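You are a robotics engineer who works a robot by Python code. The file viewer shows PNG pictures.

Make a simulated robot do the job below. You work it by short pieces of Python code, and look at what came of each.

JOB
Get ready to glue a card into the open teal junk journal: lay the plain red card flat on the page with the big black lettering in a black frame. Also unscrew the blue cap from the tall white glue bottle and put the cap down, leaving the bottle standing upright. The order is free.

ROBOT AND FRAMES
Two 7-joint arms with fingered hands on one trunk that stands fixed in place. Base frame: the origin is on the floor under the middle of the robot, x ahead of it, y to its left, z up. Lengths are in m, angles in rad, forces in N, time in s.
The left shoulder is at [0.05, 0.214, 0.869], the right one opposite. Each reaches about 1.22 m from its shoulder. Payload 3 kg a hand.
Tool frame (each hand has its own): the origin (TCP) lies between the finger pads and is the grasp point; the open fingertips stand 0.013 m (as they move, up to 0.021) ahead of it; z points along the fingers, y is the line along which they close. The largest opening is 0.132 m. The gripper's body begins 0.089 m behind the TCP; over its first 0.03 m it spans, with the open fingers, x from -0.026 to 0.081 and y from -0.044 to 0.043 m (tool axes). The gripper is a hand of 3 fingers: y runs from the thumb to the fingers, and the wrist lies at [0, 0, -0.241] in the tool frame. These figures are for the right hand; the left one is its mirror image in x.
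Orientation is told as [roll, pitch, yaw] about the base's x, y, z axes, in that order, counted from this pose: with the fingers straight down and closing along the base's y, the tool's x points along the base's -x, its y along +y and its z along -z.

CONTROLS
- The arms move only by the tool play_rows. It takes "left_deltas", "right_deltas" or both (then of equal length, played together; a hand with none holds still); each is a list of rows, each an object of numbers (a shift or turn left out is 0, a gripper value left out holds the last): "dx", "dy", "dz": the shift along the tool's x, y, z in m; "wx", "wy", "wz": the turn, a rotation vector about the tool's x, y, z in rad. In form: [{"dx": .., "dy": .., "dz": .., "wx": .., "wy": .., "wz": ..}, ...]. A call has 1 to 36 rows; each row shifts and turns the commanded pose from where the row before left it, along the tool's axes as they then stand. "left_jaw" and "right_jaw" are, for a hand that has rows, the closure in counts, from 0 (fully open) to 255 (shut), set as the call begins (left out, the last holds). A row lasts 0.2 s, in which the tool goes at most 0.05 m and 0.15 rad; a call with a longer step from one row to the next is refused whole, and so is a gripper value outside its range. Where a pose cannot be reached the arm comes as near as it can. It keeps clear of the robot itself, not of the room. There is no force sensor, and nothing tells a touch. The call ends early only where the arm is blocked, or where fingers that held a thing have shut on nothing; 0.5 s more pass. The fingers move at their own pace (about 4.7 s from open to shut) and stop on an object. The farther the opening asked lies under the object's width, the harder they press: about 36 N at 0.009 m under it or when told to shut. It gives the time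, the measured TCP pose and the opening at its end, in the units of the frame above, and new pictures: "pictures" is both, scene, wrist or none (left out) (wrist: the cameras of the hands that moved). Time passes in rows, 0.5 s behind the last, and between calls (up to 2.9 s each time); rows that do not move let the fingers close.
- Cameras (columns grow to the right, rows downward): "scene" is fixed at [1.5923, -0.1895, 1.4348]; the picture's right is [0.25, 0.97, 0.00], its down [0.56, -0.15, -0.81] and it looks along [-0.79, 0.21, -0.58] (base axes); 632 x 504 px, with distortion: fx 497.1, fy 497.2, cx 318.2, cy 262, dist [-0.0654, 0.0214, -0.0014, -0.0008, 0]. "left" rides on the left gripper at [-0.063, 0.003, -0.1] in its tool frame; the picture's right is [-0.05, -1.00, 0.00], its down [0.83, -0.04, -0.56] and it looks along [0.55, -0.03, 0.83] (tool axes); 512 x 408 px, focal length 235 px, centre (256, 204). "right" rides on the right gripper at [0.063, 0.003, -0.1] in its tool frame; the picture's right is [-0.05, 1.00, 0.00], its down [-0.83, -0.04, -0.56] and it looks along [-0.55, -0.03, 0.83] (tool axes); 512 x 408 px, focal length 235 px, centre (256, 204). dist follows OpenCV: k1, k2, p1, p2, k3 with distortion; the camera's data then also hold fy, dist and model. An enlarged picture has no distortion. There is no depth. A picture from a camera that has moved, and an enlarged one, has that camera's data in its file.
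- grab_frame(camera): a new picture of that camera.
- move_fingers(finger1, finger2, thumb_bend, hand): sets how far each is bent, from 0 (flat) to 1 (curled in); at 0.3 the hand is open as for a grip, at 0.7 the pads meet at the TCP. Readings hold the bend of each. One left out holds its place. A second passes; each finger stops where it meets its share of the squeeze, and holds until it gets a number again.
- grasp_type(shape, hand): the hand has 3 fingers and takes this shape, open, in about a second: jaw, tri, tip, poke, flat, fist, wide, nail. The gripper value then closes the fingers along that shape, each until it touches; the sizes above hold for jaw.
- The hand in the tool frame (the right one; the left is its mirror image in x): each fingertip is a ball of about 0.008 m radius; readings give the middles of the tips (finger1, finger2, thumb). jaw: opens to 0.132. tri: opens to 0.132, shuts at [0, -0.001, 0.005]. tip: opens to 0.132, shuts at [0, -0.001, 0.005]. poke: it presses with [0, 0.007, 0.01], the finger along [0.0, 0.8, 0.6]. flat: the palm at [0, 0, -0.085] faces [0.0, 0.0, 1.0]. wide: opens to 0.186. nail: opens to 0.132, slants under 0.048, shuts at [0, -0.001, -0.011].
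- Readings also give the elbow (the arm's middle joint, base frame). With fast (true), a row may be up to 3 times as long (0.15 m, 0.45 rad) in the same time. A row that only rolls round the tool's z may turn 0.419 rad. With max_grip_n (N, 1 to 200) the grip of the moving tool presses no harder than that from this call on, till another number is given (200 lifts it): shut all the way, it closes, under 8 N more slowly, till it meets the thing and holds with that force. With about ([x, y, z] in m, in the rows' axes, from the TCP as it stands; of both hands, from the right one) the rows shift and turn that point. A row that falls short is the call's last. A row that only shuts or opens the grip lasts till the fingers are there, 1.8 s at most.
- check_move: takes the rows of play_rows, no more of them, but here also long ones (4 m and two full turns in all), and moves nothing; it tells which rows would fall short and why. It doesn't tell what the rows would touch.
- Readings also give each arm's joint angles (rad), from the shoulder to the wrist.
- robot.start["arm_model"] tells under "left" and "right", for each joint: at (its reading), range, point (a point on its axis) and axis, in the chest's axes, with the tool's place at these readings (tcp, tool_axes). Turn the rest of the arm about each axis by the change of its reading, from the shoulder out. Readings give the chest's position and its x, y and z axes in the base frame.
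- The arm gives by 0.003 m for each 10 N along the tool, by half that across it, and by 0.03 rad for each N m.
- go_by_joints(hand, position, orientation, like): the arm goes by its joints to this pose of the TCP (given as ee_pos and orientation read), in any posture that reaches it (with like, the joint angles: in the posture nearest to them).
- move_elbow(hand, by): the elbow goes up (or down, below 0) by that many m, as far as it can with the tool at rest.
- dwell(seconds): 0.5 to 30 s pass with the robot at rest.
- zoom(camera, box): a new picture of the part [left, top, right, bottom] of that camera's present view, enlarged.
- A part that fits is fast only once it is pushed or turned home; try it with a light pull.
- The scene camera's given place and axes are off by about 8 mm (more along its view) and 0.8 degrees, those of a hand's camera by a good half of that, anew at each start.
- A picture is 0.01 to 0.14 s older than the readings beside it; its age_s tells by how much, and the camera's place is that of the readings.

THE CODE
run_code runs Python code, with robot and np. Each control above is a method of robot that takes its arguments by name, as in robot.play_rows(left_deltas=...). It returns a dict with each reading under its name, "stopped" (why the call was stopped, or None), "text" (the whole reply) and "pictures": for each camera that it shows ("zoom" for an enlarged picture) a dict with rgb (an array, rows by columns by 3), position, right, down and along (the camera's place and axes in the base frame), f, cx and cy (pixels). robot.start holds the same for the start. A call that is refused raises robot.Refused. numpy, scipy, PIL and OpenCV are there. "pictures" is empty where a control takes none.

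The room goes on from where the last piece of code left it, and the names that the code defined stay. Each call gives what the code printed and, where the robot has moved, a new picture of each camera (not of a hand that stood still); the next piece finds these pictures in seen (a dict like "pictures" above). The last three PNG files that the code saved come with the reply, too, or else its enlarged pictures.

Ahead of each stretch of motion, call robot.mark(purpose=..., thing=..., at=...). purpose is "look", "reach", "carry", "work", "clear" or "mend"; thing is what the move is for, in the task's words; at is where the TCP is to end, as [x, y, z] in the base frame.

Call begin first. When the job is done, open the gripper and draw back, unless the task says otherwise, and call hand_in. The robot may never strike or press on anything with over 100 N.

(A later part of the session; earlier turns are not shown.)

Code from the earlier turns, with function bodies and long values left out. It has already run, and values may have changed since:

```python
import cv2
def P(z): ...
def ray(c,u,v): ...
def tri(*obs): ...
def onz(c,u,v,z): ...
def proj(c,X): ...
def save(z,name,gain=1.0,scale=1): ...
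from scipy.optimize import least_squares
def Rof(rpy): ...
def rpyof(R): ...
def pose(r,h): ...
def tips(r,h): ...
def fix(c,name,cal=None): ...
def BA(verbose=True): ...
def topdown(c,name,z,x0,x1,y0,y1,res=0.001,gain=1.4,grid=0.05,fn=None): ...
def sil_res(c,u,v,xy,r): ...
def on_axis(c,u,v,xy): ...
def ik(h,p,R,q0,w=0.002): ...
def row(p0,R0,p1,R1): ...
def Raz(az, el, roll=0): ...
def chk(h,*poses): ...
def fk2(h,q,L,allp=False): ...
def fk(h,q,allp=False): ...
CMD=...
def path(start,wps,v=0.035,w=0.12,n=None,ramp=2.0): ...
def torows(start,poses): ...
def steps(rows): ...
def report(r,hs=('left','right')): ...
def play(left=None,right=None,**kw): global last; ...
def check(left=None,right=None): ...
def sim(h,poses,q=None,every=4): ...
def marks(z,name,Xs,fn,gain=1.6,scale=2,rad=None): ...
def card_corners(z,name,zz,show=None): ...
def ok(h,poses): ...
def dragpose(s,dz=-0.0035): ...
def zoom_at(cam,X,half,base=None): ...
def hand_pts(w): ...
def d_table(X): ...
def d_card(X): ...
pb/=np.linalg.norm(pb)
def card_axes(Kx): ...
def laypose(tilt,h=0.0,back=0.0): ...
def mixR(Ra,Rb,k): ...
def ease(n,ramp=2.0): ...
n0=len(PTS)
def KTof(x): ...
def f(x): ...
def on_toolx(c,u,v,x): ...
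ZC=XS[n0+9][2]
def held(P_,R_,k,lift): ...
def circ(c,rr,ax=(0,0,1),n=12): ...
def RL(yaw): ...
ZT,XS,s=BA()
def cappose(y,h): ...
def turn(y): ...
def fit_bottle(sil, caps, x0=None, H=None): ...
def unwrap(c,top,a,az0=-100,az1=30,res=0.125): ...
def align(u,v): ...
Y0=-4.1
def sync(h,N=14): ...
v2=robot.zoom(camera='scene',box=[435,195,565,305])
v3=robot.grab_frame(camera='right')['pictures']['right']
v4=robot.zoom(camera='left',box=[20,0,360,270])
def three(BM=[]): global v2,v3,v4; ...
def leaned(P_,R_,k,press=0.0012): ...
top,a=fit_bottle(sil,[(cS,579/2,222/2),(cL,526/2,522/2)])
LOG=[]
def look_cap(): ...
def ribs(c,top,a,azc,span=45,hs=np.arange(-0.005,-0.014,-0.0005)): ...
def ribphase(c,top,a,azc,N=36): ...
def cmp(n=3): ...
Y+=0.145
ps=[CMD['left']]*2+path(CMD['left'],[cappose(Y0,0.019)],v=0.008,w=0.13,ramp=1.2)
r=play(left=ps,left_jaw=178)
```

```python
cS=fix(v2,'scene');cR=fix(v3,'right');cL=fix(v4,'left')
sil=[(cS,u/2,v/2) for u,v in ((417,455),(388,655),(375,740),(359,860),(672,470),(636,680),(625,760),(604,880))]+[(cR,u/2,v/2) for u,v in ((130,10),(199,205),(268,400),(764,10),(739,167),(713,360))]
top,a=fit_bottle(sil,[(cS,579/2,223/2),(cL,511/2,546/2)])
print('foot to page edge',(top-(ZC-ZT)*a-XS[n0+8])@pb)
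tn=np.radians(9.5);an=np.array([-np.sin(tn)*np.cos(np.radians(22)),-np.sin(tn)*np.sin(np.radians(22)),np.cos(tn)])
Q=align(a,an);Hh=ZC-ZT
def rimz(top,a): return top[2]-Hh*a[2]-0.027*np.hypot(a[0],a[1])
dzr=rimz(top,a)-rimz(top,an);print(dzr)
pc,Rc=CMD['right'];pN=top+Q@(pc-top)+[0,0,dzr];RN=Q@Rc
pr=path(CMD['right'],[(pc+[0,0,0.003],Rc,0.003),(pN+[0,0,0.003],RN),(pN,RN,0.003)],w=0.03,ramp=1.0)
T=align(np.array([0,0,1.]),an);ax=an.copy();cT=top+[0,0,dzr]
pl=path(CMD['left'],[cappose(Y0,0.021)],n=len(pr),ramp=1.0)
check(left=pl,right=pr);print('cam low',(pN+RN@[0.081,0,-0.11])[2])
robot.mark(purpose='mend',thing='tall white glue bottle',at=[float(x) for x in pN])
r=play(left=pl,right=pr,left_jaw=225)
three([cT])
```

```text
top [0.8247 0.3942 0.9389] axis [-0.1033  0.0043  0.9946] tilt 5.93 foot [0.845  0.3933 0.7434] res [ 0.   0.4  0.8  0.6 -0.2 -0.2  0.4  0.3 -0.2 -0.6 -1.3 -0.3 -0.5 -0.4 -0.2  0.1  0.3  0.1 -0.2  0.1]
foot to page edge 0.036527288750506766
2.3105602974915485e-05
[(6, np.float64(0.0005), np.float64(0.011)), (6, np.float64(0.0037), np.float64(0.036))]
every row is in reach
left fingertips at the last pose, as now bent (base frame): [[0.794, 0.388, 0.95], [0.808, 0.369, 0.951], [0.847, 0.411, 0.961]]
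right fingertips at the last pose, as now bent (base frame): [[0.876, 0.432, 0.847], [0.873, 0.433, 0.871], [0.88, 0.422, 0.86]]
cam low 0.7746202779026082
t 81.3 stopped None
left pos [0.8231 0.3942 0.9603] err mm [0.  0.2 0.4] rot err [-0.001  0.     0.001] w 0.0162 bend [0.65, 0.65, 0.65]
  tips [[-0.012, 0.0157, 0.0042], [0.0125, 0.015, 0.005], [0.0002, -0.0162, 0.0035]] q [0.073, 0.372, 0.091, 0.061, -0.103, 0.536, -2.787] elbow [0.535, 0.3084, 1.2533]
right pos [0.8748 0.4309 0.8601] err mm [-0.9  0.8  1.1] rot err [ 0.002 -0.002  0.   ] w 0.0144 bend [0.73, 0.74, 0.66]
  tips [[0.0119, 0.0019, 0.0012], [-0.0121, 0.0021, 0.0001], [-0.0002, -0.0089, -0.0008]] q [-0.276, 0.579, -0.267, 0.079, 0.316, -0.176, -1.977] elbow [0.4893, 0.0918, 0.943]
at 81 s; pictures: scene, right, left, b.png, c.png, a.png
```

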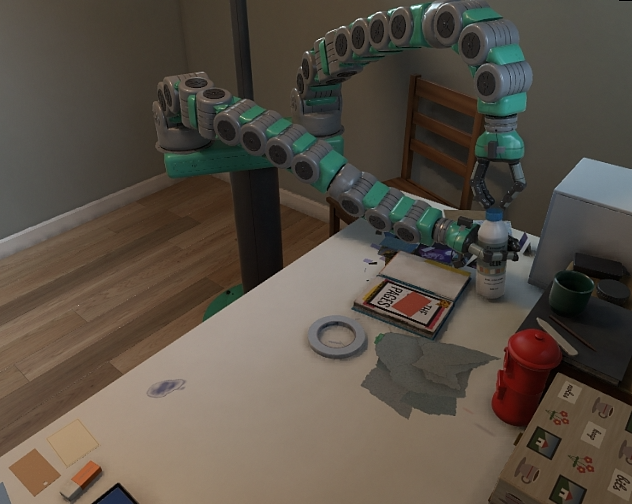

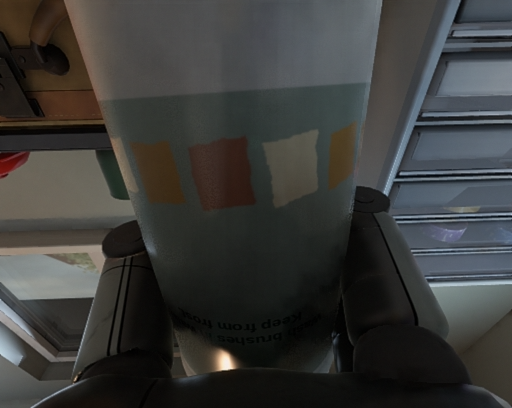

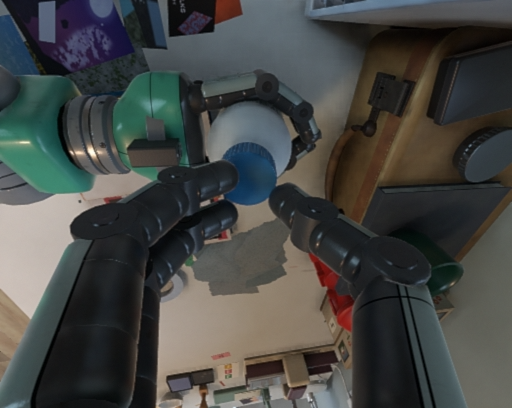

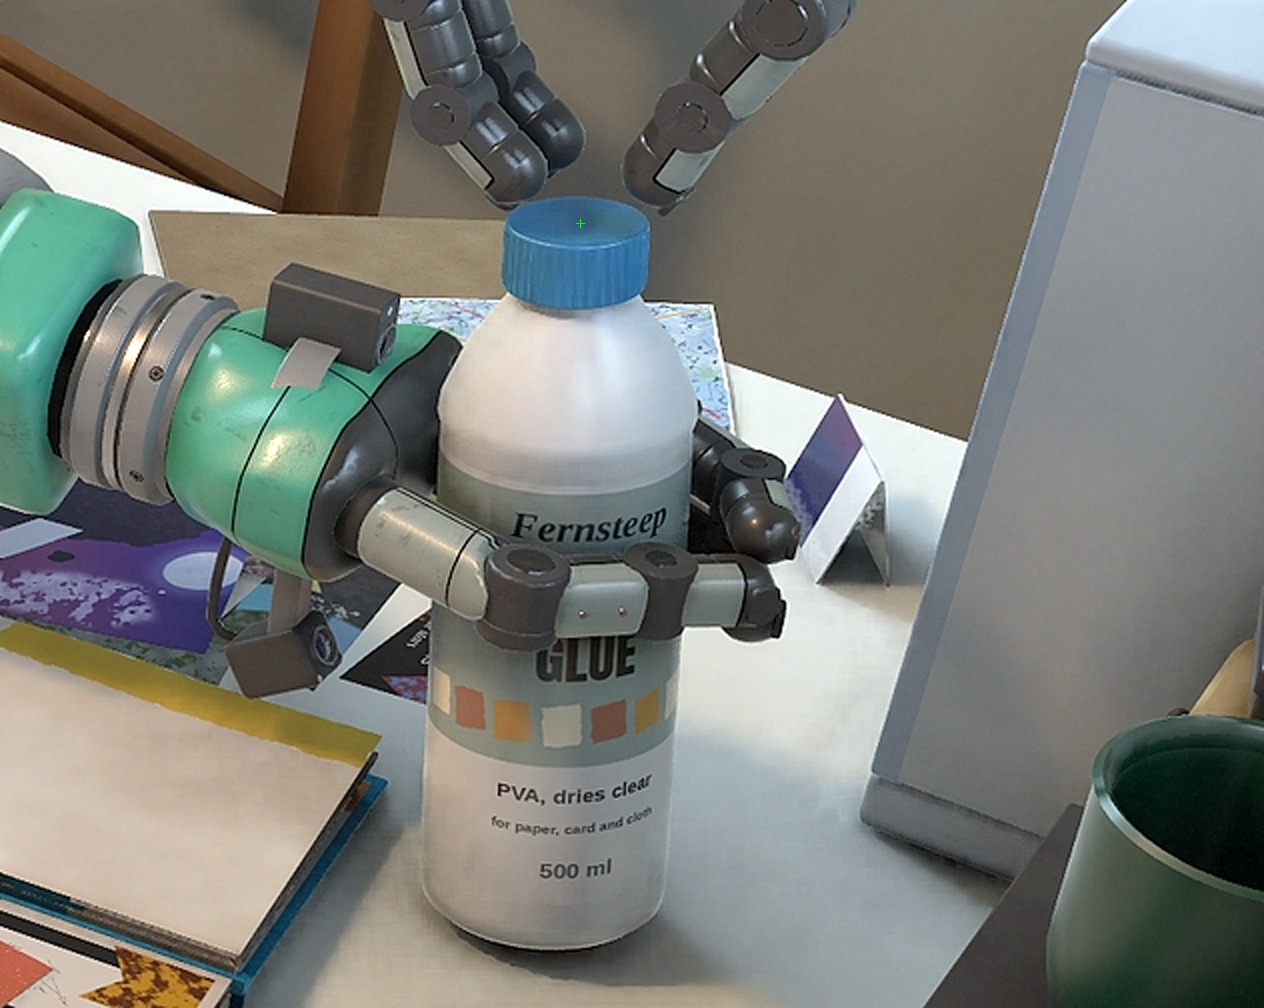

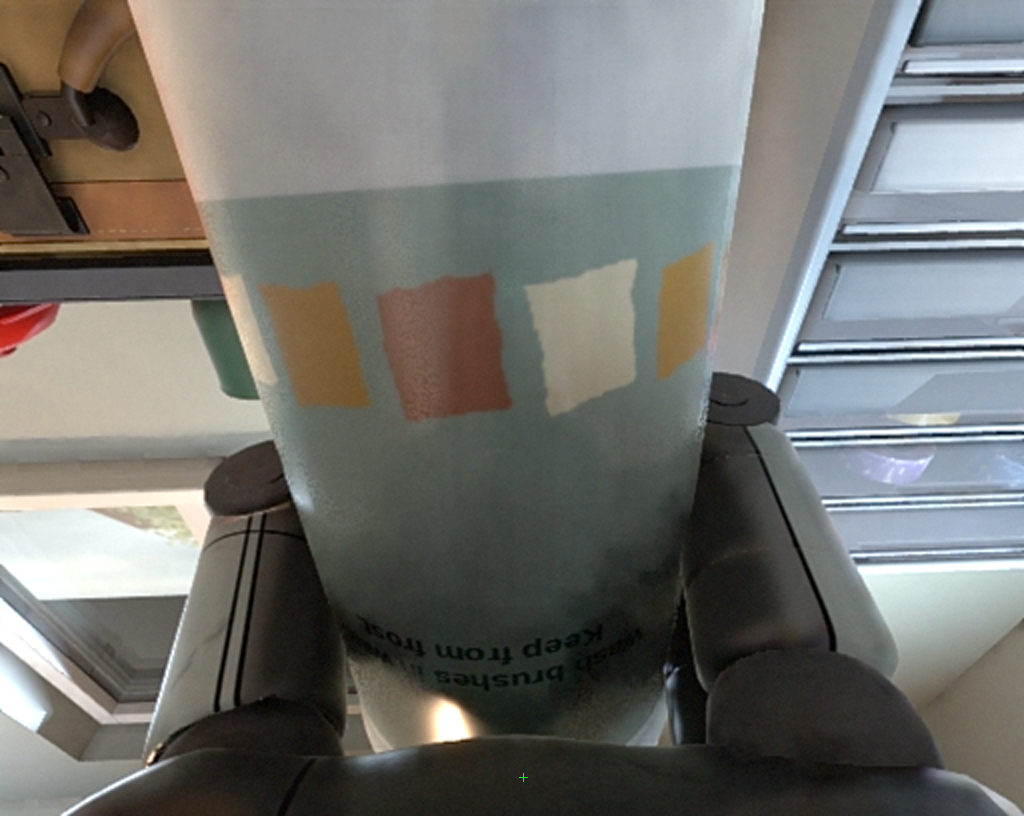

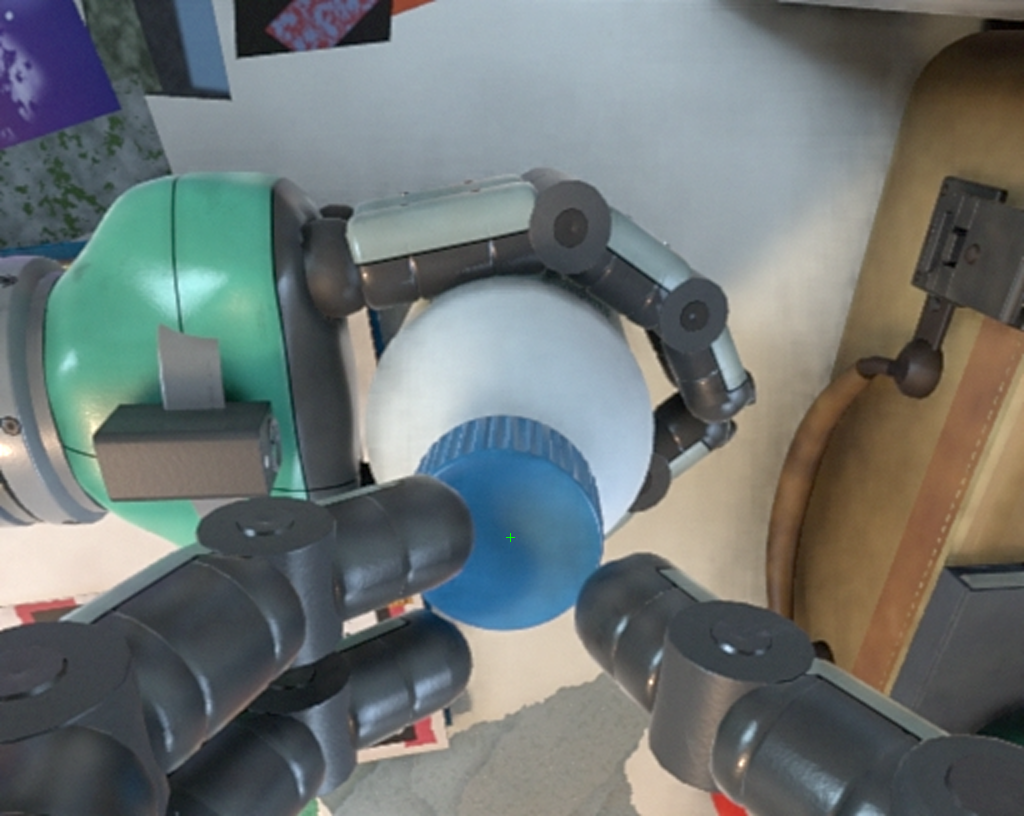

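```python
X,e=tri((fix(v2,'scene'),578/2,221/2),(fix(v4,'left'),507/2,542/2));print(X,e,X-cT);cT=(X+cT)/2;cap2=cT.copy();capT=cT.copy()
off=np.array([0.001,0.002,0])
robot.mark(purpose='work',thing='blue cap',at=[float(x) for x in cappose(Y0,0.008)[0]])
r=play(left=[cappose(Y0,h) for h in (0.017,0.014,0.011,0.008,0.005)]);report(r,['right'])
print('TCP over cap top',(pose(r,'left')[0]-cT)@ax)
look_cap()
```

```text
[0.8245 0.3934 0.9395] [0.0, 0.0] [-0.0001 -0.0008  0.0006]
t 82.7 stopped None
left pos [0.824  0.3935 0.952 ] err mm [-0.9 -1.9  7.6] rot err [-0.004  0.001 -0.002] w 0.0166 bend [0.67, 0.67, 0.65]
  tips [[-0.012, 0.0137, 0.0043], [0.0126, 0.0137, 0.0042], [0.0002, -0.0162, 0.0035]] q [0.075, 0.374, 0.093, 0.065, -0.099, 0.531, -2.789] elbow [0.537, 0.3142, 1.2463]
t 82.7 stopped None
right pos [0.8756 0.4305 0.8583] err mm [-0.1  0.4 -0.7] rot err [ 0.001  0.001 -0.002] w 0.0144 bend [0.73, 0.74, 0.66]
  tips [[0.0119, 0.0019, 0.0012], [-0.0121, 0.0021, 0.0001], [-0.0002, -0.0089, -0.0008]] q [-0.279, 0.581, -0.265, 0.077, 0.316, -0.173, -1.979] elbow [0.4899, 0.0902, 0.9437]
TCP over cap top 0.012715638932256617
at 83 s; pictures: scene, left, b.png, c.png
```

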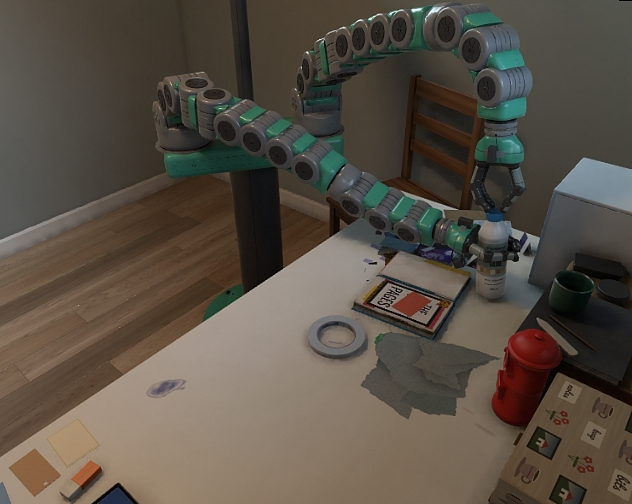

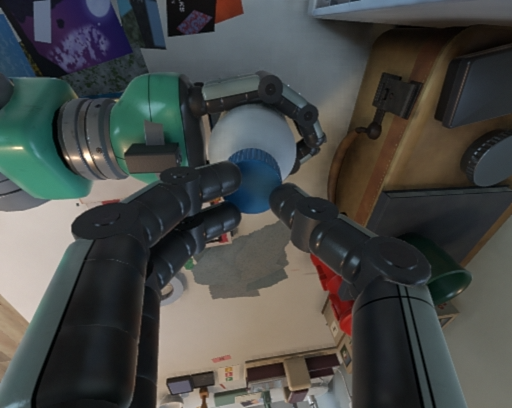

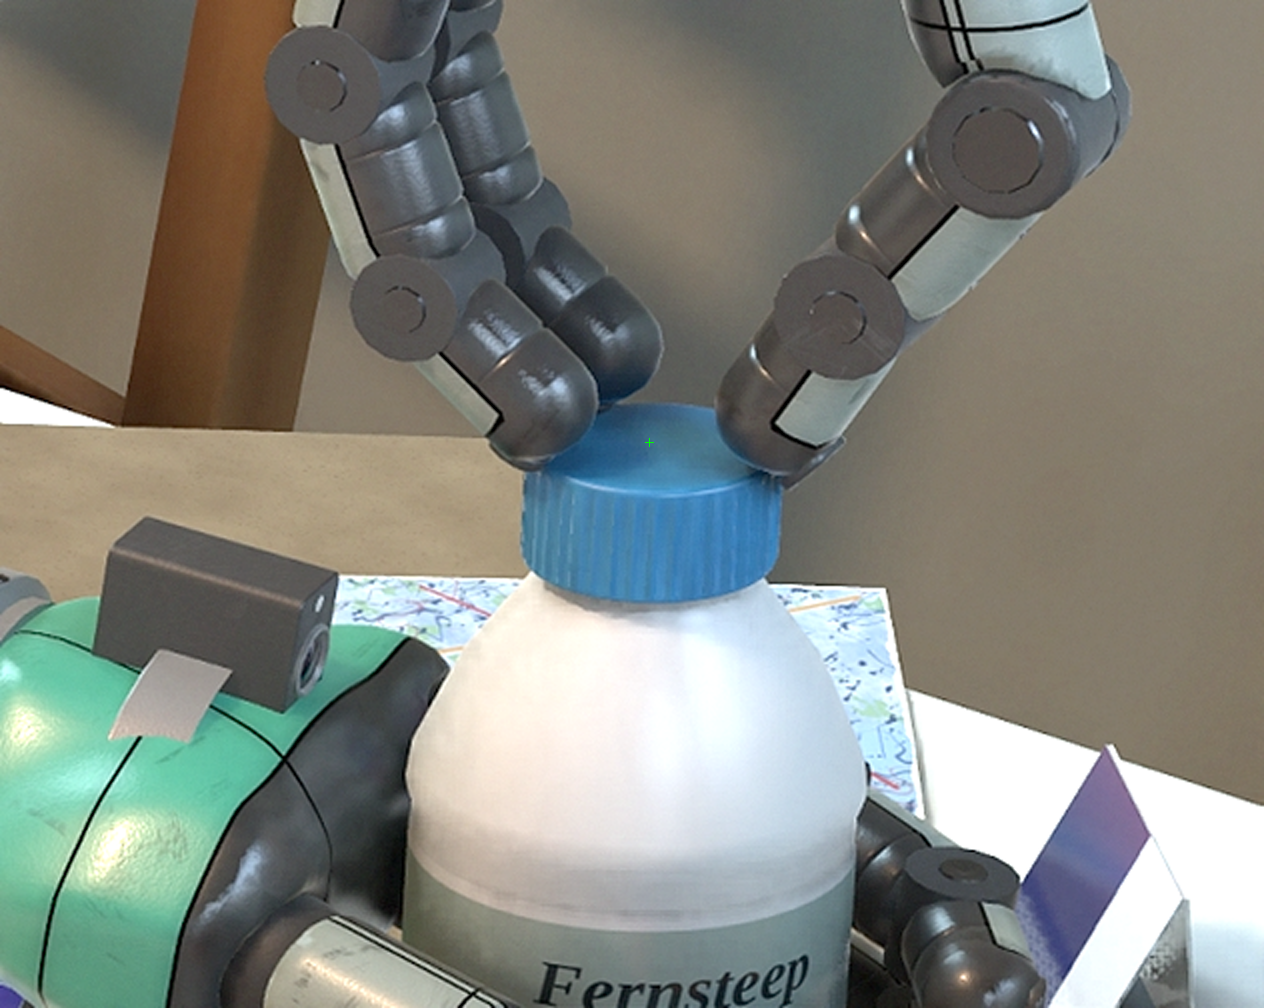

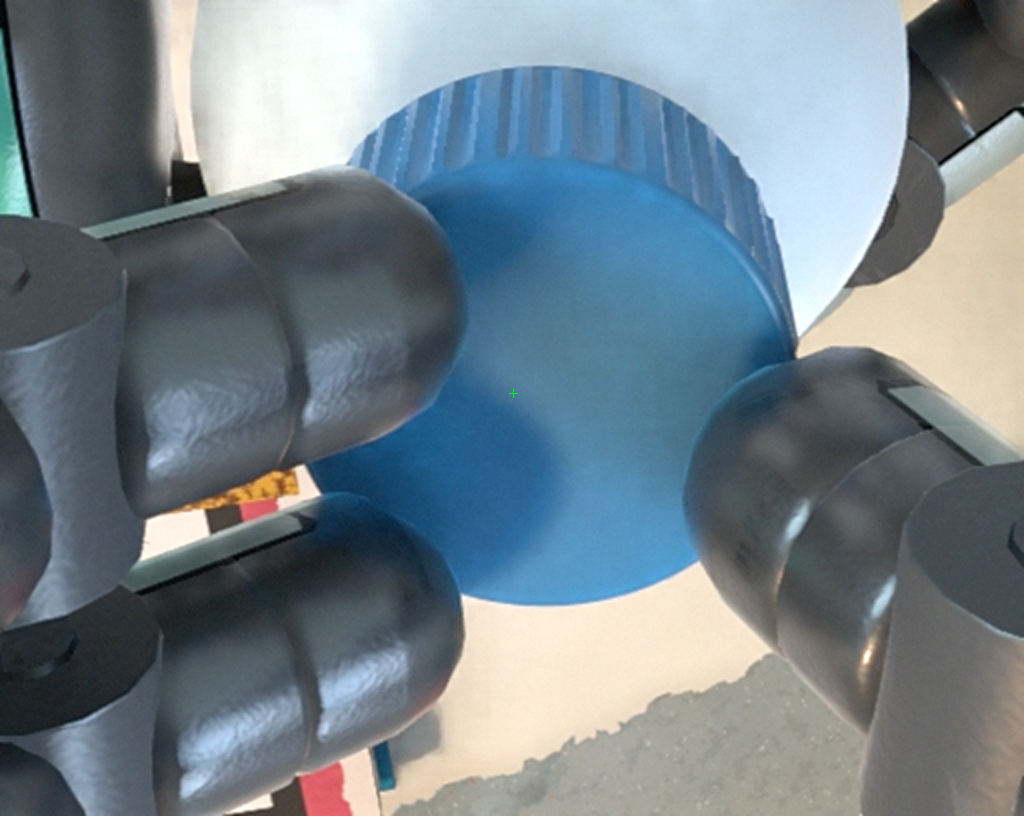

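```python
off=np.array([0.0003,0.002,0])
r=play(left=[cappose(Y0,h) for h in (0.012,0.0125,0.0105,0.0088)],left_jaw=196)
print('TCP over cap top',(pose(r,'left')[0]-cT)@ax)
r=play(left=[cappose(Y0,h) for h in (0.0085,)],left_jaw=222);report(r,['right'])
print('TCP over cap top',(pose(r,'left')[0]-cT)@ax)
look_cap()
```

```text
t 83.9 stopped None
left pos [0.8248 0.3944 0.9496] err mm [ 0.1 -0.2  1.4] rot err [-0.    -0.001  0.001] w 0.0309 bend [0.6, 0.6, 0.61]
  tips [[-0.0121, 0.0241, 0.0046], [0.012, 0.0241, 0.0054], [-0.0003, -0.0242, 0.0041]] q [0.077, 0.372, 0.091, 0.07, -0.103, 0.525, -2.786] elbow [0.537, 0.3142, 1.2463]
TCP over cap top 0.010170484779011535
t 84.8 stopped None
left pos [0.8247 0.3943 0.95  ] err mm [-0.1 -0.3  2.1] rot err [-0.    -0.001  0.001] w 0.0241 bend [0.63, 0.63, 0.63]
  tips [[-0.0124, 0.0201, 0.0051], [0.0118, 0.0202, 0.0051], [0.0004, -0.0199, 0.0037]] q [0.077, 0.372, 0.091, 0.07, -0.103, 0.525, -2.786] elbow [0.537, 0.3142, 1.2463]
t 84.8 stopped None
right pos [0.8757 0.4308 0.8588] err mm [ 0.   0.7 -0.2] rot err [-0.002  0.001 -0.001] w 0.0144 bend [0.73, 0.74, 0.66]
  tips [[0.0119, 0.0019, 0.0012], [-0.0121, 0.0021, 0.0001], [-0.0002, -0.0089, -0.0008]] q [-0.278, 0.578, -0.267, 0.08, 0.318, -0.175, -1.979] elbow [0.4889, 0.0922, 0.9455]
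TCP over cap top 0.010586484759303566
at 85 s; pictures: scene, right, left, b.png, c.png
```

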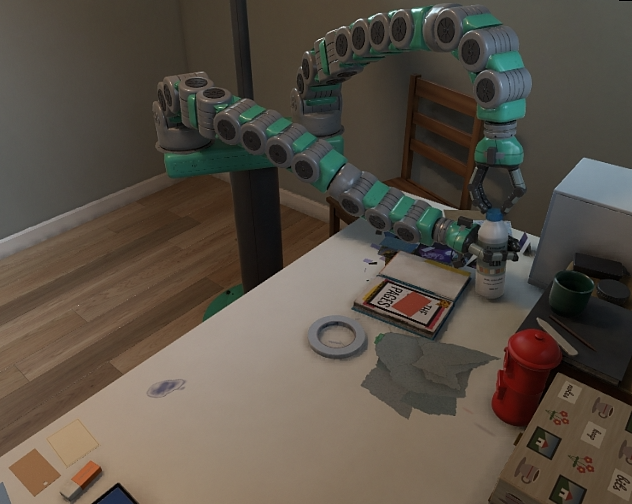

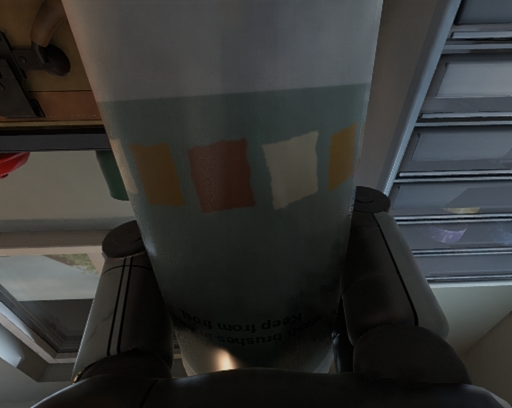

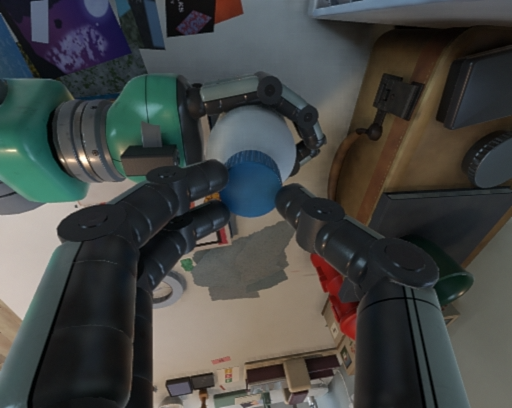

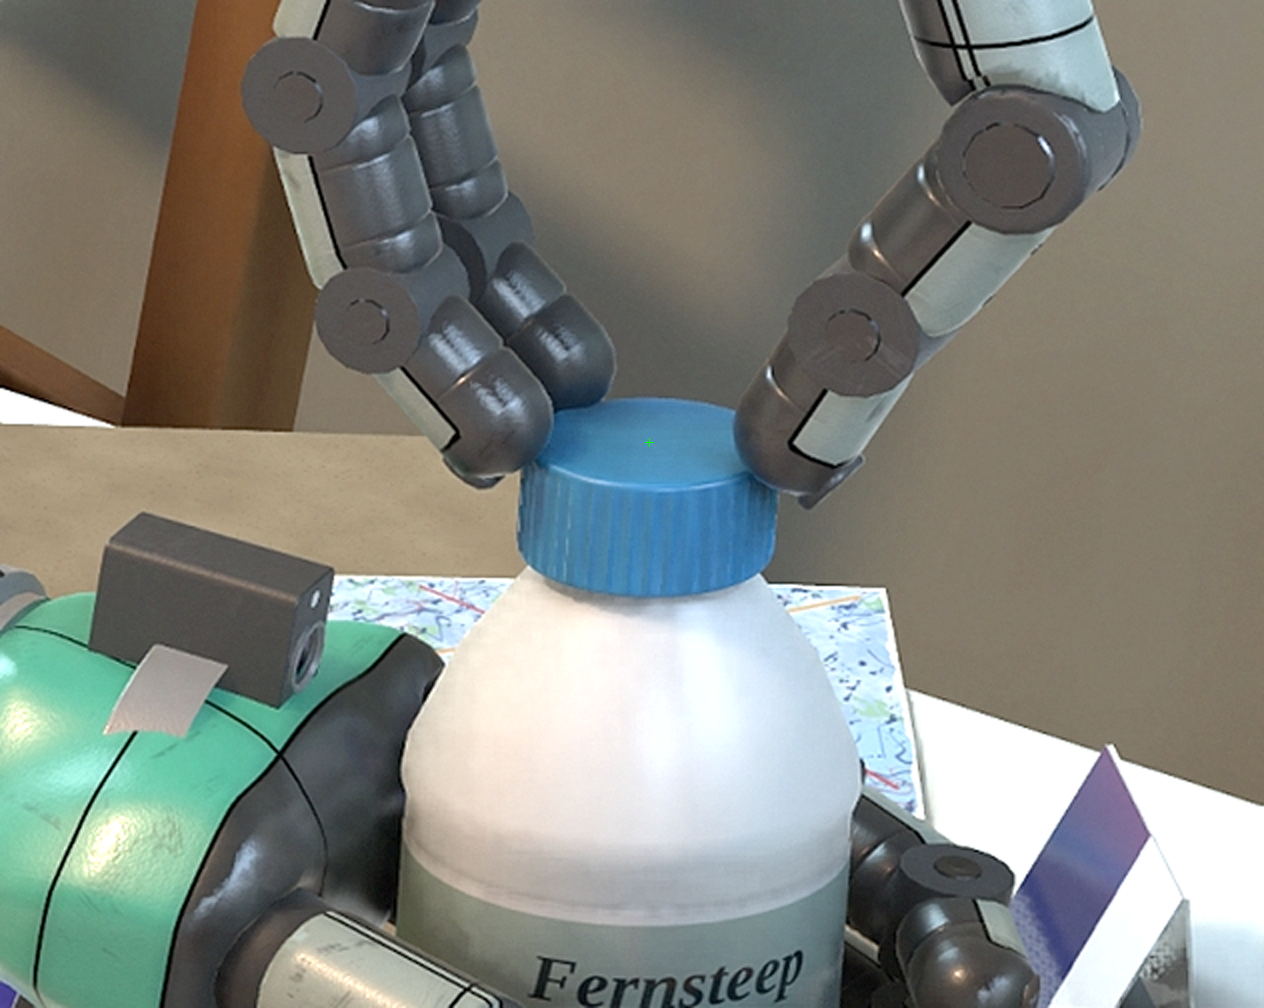

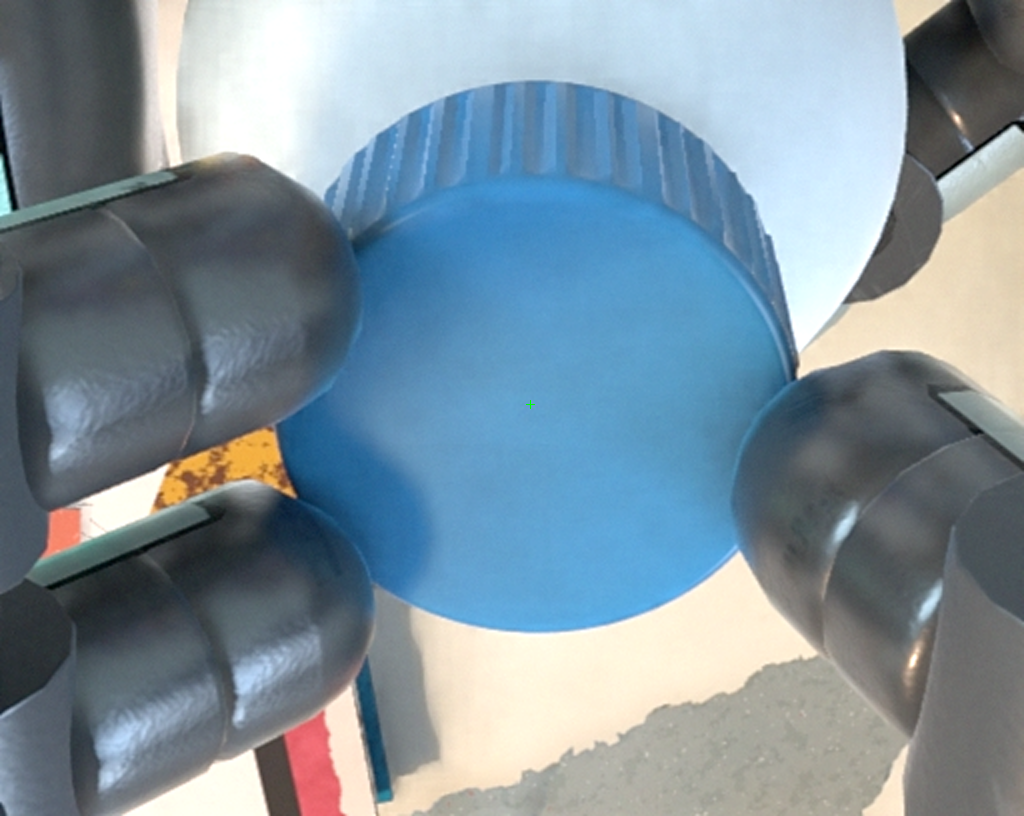

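```python
HP=-0.005
r=play(left=[cappose(Y0,h) for h in (0.005,0.001,-0.0025,HP)],left_jaw=229);report(r,['right'])
print('TCP over cap top',(pose(r,'left')[0]-cT)@ax)
look_cap()
```

```text
t 86.1 stopped None
left pos [0.8262 0.394  0.9462] err mm [-0.6 -1.5 11.6] rot err [ 0.005 -0.007 -0.002] w 0.0254 bend [0.63, 0.63, 0.63]
  tips [[-0.0124, 0.0201, 0.0051], [0.0114, 0.0195, 0.0052], [0.0001, -0.0191, 0.0028]] q [0.079, 0.37, 0.089, 0.077, -0.105, 0.515, -2.782] elbow [0.5358, 0.3118, 1.2501]
t 86.1 stopped None
right pos [0.8765 0.4289 0.8583] err mm [ 0.8 -1.2 -0.7] rot err [-0.     0.001  0.   ] w 0.0144 bend [0.73, 0.74, 0.66]
  tips [[0.0119, 0.0019, 0.0012], [-0.0121, 0.0021, 0.0001], [-0.0002, -0.0089, -0.0008]] q [-0.279, 0.581, -0.264, 0.075, 0.316, -0.173, -1.979] elbow [0.4895, 0.0913, 0.9422]
TCP over cap top 0.006627603636793652
at 86 s; pictures: scene, b.png, c.png
```

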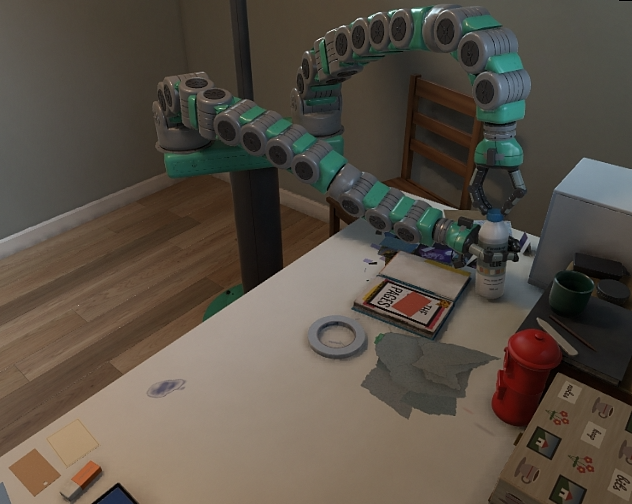

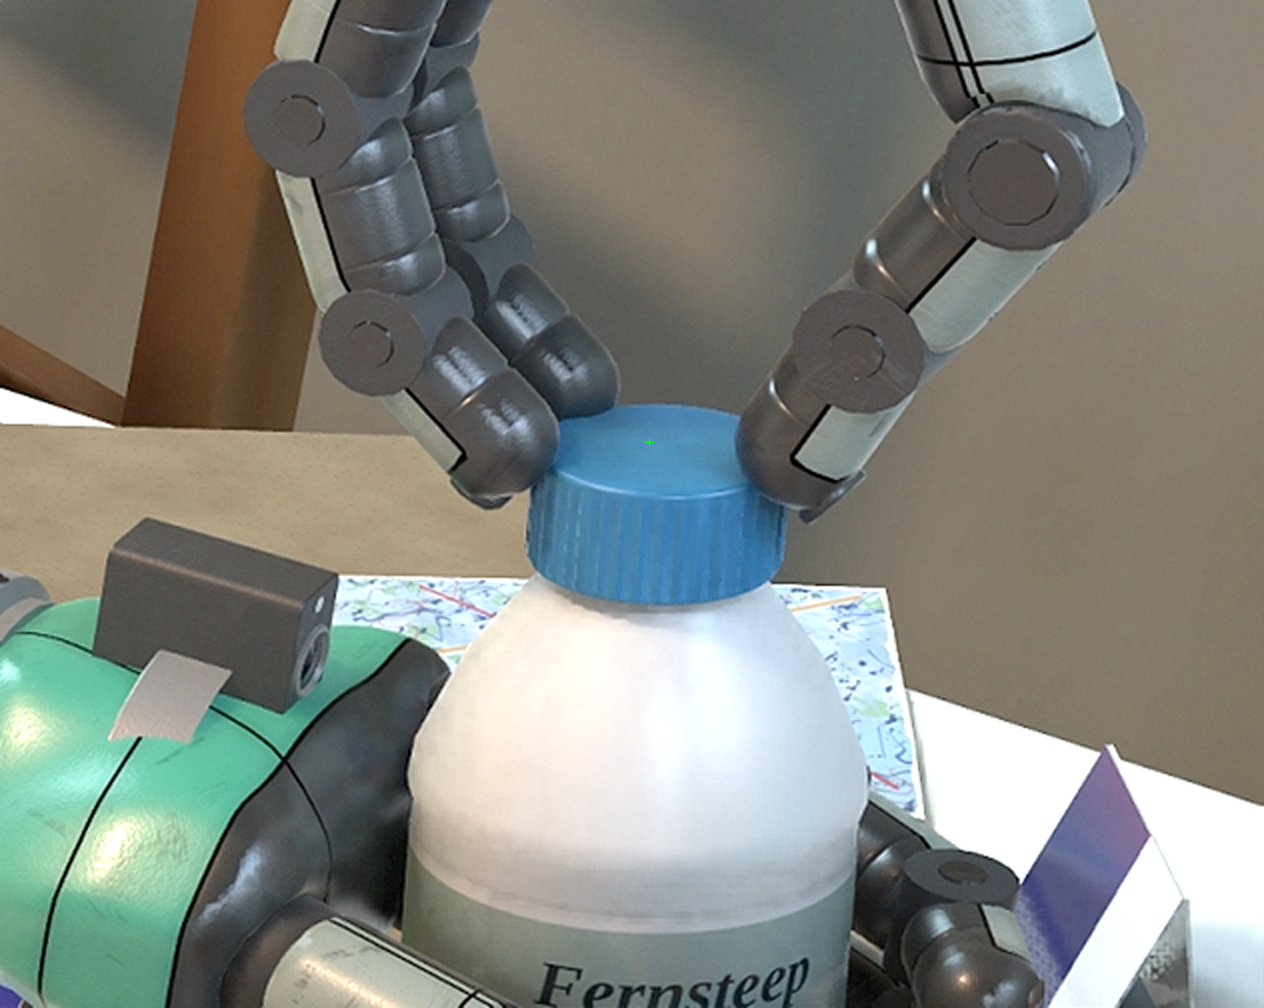

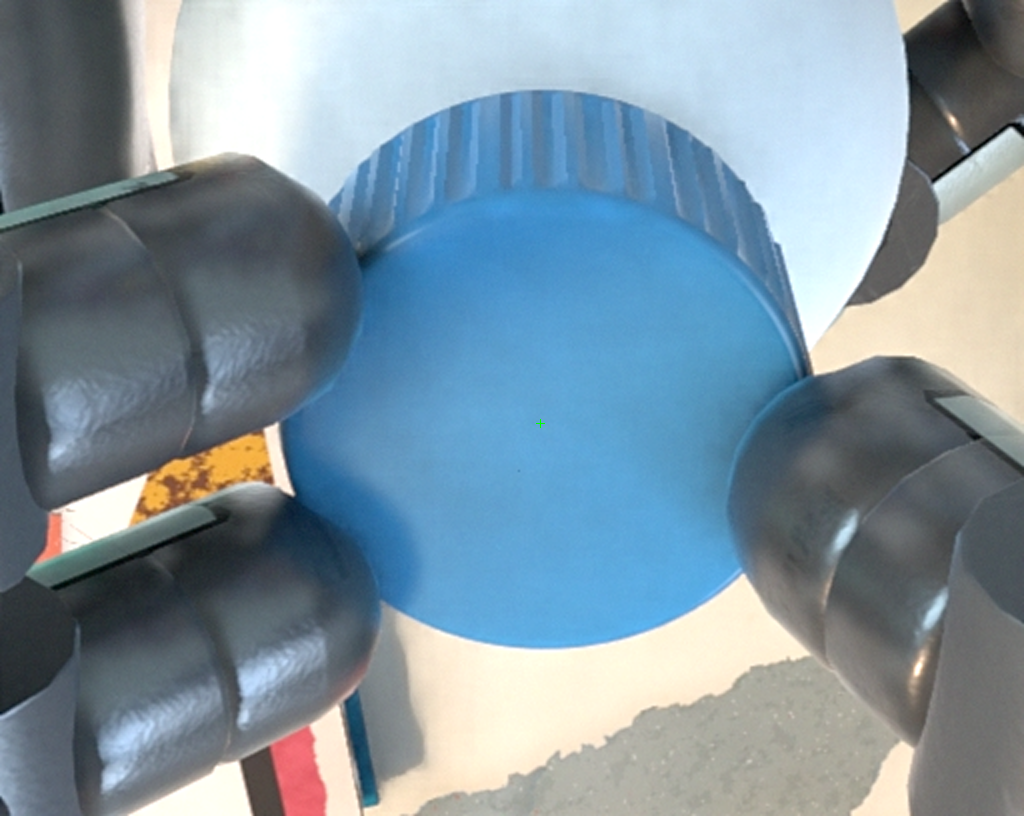

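```python
HP=-0.007;Y=Y0+0.29
r=play(left=[cappose(Y0+0.145,-0.0065),cappose(Y,HP)]);report(r,['right'])
print('TCP over cap top',(pose(r,'left')[0]-cT)@ax)
look_cap();cmp(2)
```

```text
t 87.0 stopped None
left pos [0.8257 0.3951 0.9449] err mm [-1.  -0.8 12.3] rot err [ 0.008 -0.01  -0.011] w 0.0267 bend [0.6, 0.63, 0.62]
  tips [[-0.0118, 0.0241, 0.0063], [0.0116, 0.0195, 0.0048], [-0.0007, -0.0174, 0.0015]] q [0.04, 0.372, 0.115, 0.072, -0.122, 0.517, -2.513] elbow [0.5402, 0.3122, 1.2457]
t 87.0 stopped None
right pos [0.8743 0.4307 0.8592] err mm [-1.4  0.6  0.2] rot err [-0.004 -0.004  0.008] w 0.0144 bend [0.73, 0.74, 0.66]
  tips [[0.0119, 0.0019, 0.0012], [-0.0121, 0.0021, 0.0001], [-0.0002, -0.0089, -0.0008]] q [-0.274, 0.581, -0.269, 0.077, 0.305, -0.173, -1.979] elbow [0.4913, 0.0902, 0.9455]
TCP over cap top 0.005353936378968431
at 87 s; pictures: scene, left, c.png, a.png, b.png
```

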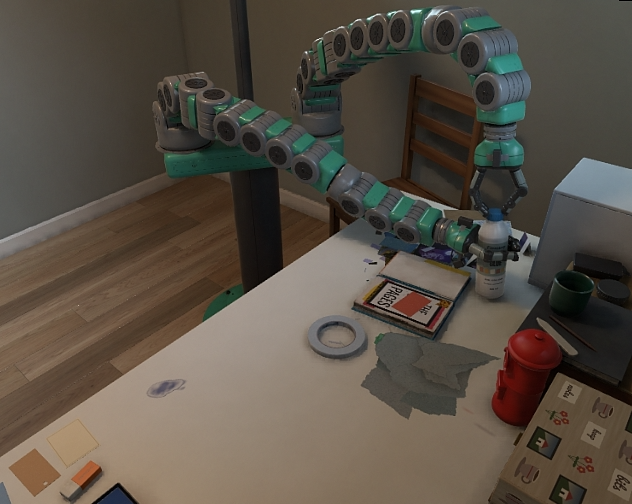

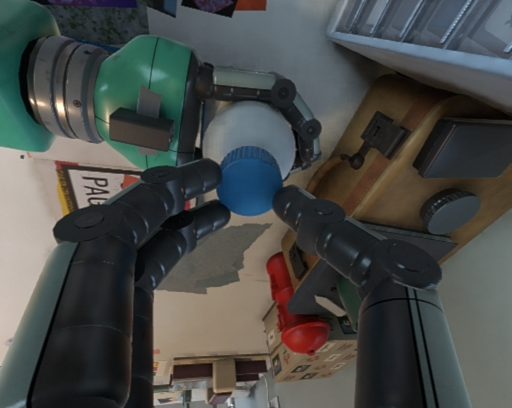

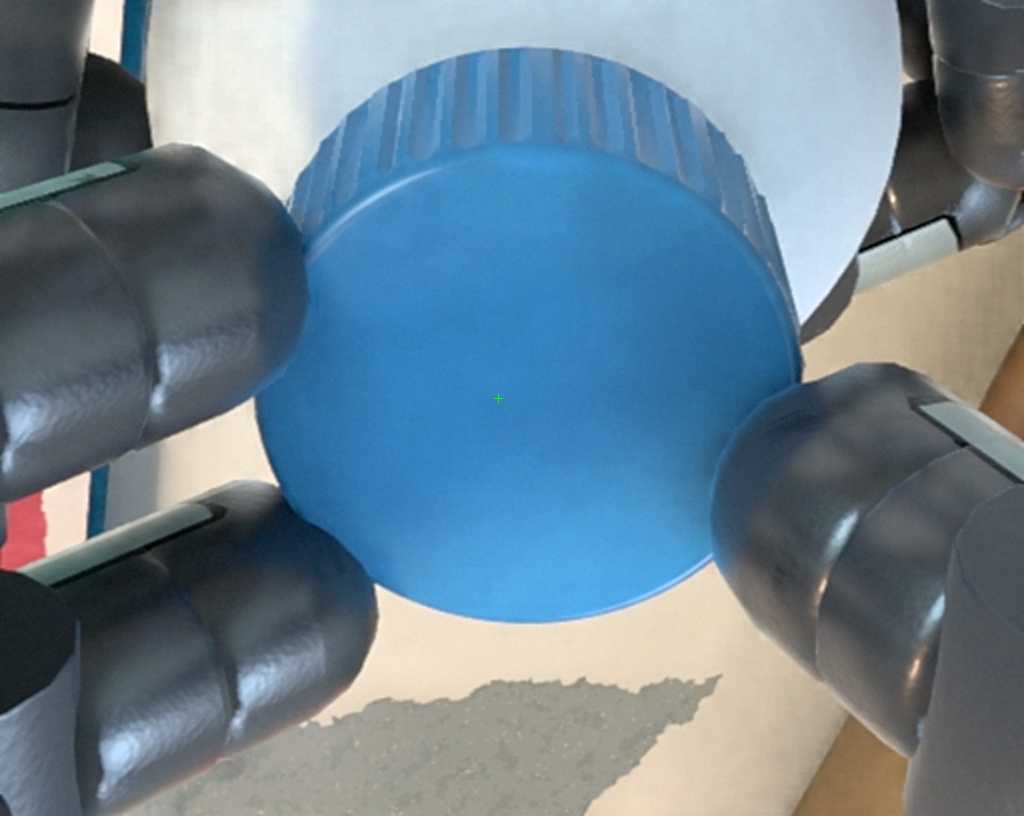

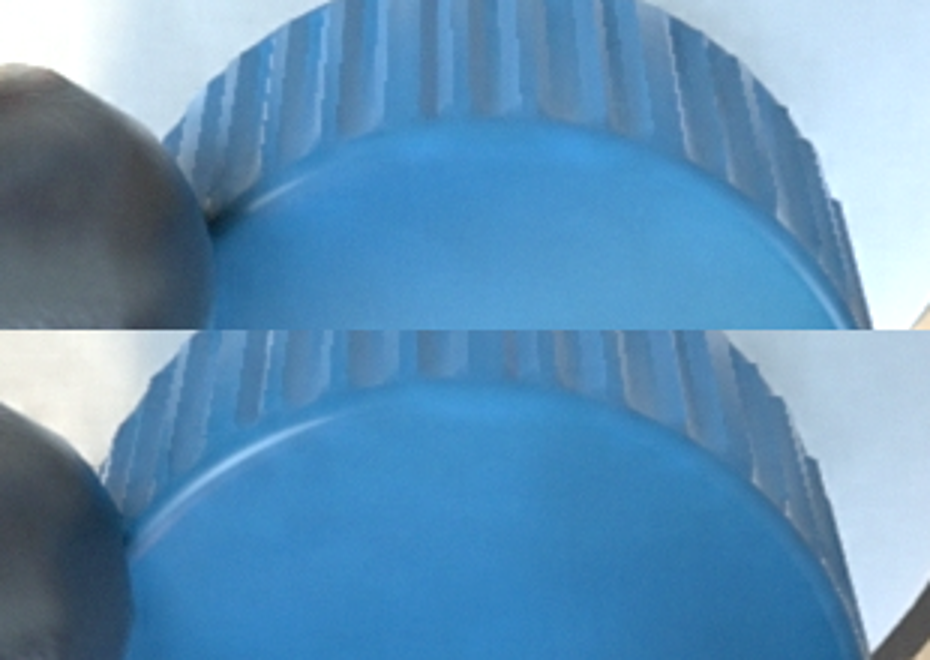

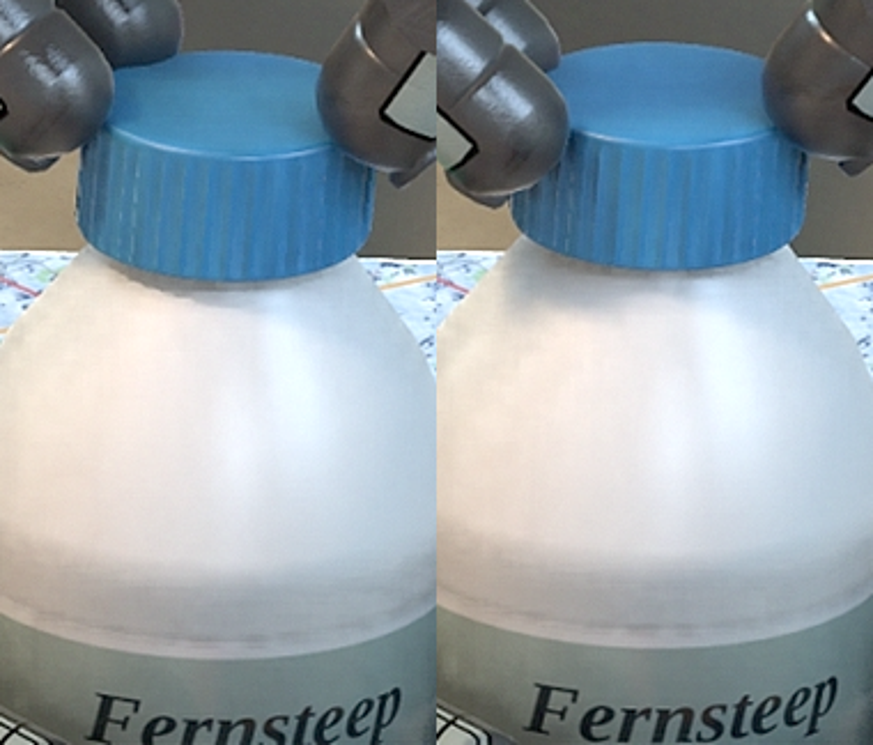

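```python
def cap_fit(c,x0,a,dbg=None):
    # fit the cap's outline (blue against non-blue, bright background) -> top centre, along-view depth held by a prior
    im=c['rgb'].astype(float);bl=(im[...,2]-im[...,0])/(im.sum(-1)+30)
    m=(bl>0.13).astype(np.uint8);cn=max(cv2.findContours(m,cv2.RETR_EXTERNAL,cv2.CHAIN_APPROX_NONE)[0],key=cv2.contourArea)[:,0].astype(float)+.5
    return cn
def hull_res(c,cn,top,a):
    X=np.array(circ(top-0.0003*a,0.0163,a,60)+circ(top-0.0015*a,0.017,a,60)+circ(top-0.0163*a,0.017,a,60));uv=proj(c,X).T.astype(np.float32)
    h=cv2.convexHull(uv);s=np.linalg.norm(top-c['position'])/c['f']
    return np.array([cv2.pointPolygonTest(h,(float(u),float(v)),True) for u,v in cn[::4]])*s
def state(e,a):
    rr,w1,w3=e;cS=fix(w1,'scene');cL=fix(w3,'left');c1=cap_fit(cS,None,a);c2=cap_fit(cL,None,a)
    s=least_squares(lambda x:np.r_[hull_res(cS,c1,x,a),hull_res(cL,c2,x,a)]*1000,cT,loss='cauchy',f_scale=0.3,diff_step=1e-4)
    X=s.x
    XL=least_squares(lambda x:np.r_[hull_res(cL,c2,x,a)*1000,(x-X)*300],X,loss='cauchy',f_scale=0.2,diff_step=1e-4).x
    d=cL['position']-XL;d-=a*(a@d);azc=np.degrees(np.arctan2(d[1],d[0]))
    U=ribs(cL,XL,a,azc,35);g=U.astype(float).mean(0);g=np.abs(np.gradient(g,axis=0)).sum(1)
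    th=np.radians(np.arange(azc-35,azc+35,0.1))[:len(g)];gb=U[...,2].astype(float).mean(0);gb=gb-cv2.GaussianBlur(gb[None],(0,0),60)[0]
    ph=-np.angle(np.sum(np.hanning(len(gb))*gb*np.exp(-36j*th)))/36
    p,R=pose(rr,'left')
    return X,np.degrees(ph),R.T@(XL-p),U
def match(A,B,box,m=25):
    x0,y0,x1,y1=box;t=A[y0:y1,x0:x1].astype(np.float32);ya=max(0,y0-m);xa=max(0,x0-m);S=B[ya:y1+m,xa:x1+m].astype(np.float32)
    Rr=cv2.resize(cv2.matchTemplate(S,t,cv2.TM_CCOEFF_NORMED),None,fx=8,fy=8,interpolation=cv2.INTER_CUBIC);j,i=np.unravel_index(Rr.argmax(),Rr.shape)
    return np.array([(i+.5)/8-.5+xa-x0,(j+.5)/8-.5+ya-y0])
a1=np.array([-0.1298,-0.0097,0.9915]);Us=[]
for i,e in enumerate(LOG):
    X,ph,xc,U=state(e,a1 if i<5 else ax);Us.append(U[:,:699])
    ref=P(LOG[0 if i<5 else 5][1])['rgb'];B=P(e[1])['rgb']
    lab=match(ref,B,(270,470,380,492),8);sl=match(ref,B,(185,360,225,420),10);sr=match(ref,B,(385,320,450,385),10)
    print(i,e[0]['time_s'],'top',X,'rib phase deg',ph.round(2),'cap in tool mm',(xc*1000).round(1),'label',lab.round(1),sl.round(1),sr.round(1))
save({'rgb':np.vstack([cv2.resize(U,None,fx=1,fy=3) for U in Us])},'a.png',2.0,1.5)
```

```text
0 73.1 top [0.8237 0.394  0.9398] rib phase deg -1.07 cap in tool mm [-0.6  1.5 -6.9] label [ 0.1 -0.1] [-0.1  0.1] [-0.1 -0.1]
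1 74.7 top [0.8234 0.3951 0.9425] rib phase deg 1.91 cap in tool mm [-1.   2.2 -8.1] label [ 3.7 -0.8] [-0.2 -0.6] [ 0.1 -0.1]
2 75.4 top [0.8238 0.3953 0.9405] rib phase deg 4.16 cap in tool mm [-1.3  1.5 -6.2] label [ 5.3 -3.2] [-1.6 -3.4] [-0.1 -0.1]
3 75.9 top [0.8223 0.3958 0.94  ] rib phase deg 4.06 cap in tool mm [-5.   2.5 -8. ] label [ 8.3 -3.7] [-1.3 -4.4] [-0.1 -0.1]
4 76.4 top [0.8221 0.396  0.9399] rib phase deg 4.19 cap in tool mm [-5.3  2.4 -8.1] label [ 8.3 -3.9] [-1.2 -4.6] [-0.1 -0.1]
5 82.7 top [0.8266 0.394  0.9394] rib phase deg 3.87 cap in tool mm [-0.1 -0.5 11.6] label [ 0.1 -0.1] [ 0.1 -0.2] [0.1 0.1]
6 84.8 top [0.8258 0.393  0.9402] rib phase deg 4.43 cap in tool mm [0.7 1.7 8.5] label [-2.7 -2.8] [-2.4 -2.6] [-0.1  0.1]
7 86.1 top [0.8258 0.3929 0.9395] rib phase deg 3.7 cap in tool mm [-0.1  2.2  5.4] label [0.4 0.7] [0.9 0.2] [0.1 0.1]
8 87.0 top [0.826  0.3948 0.9401] rib phase deg 3.78 cap in tool mm [-0.   0.7  4.5] label [ 1.1 -3.8] [ 0.2 -3.3] [-0.1 -0.1]
at 87 s; pictures: a.png
```

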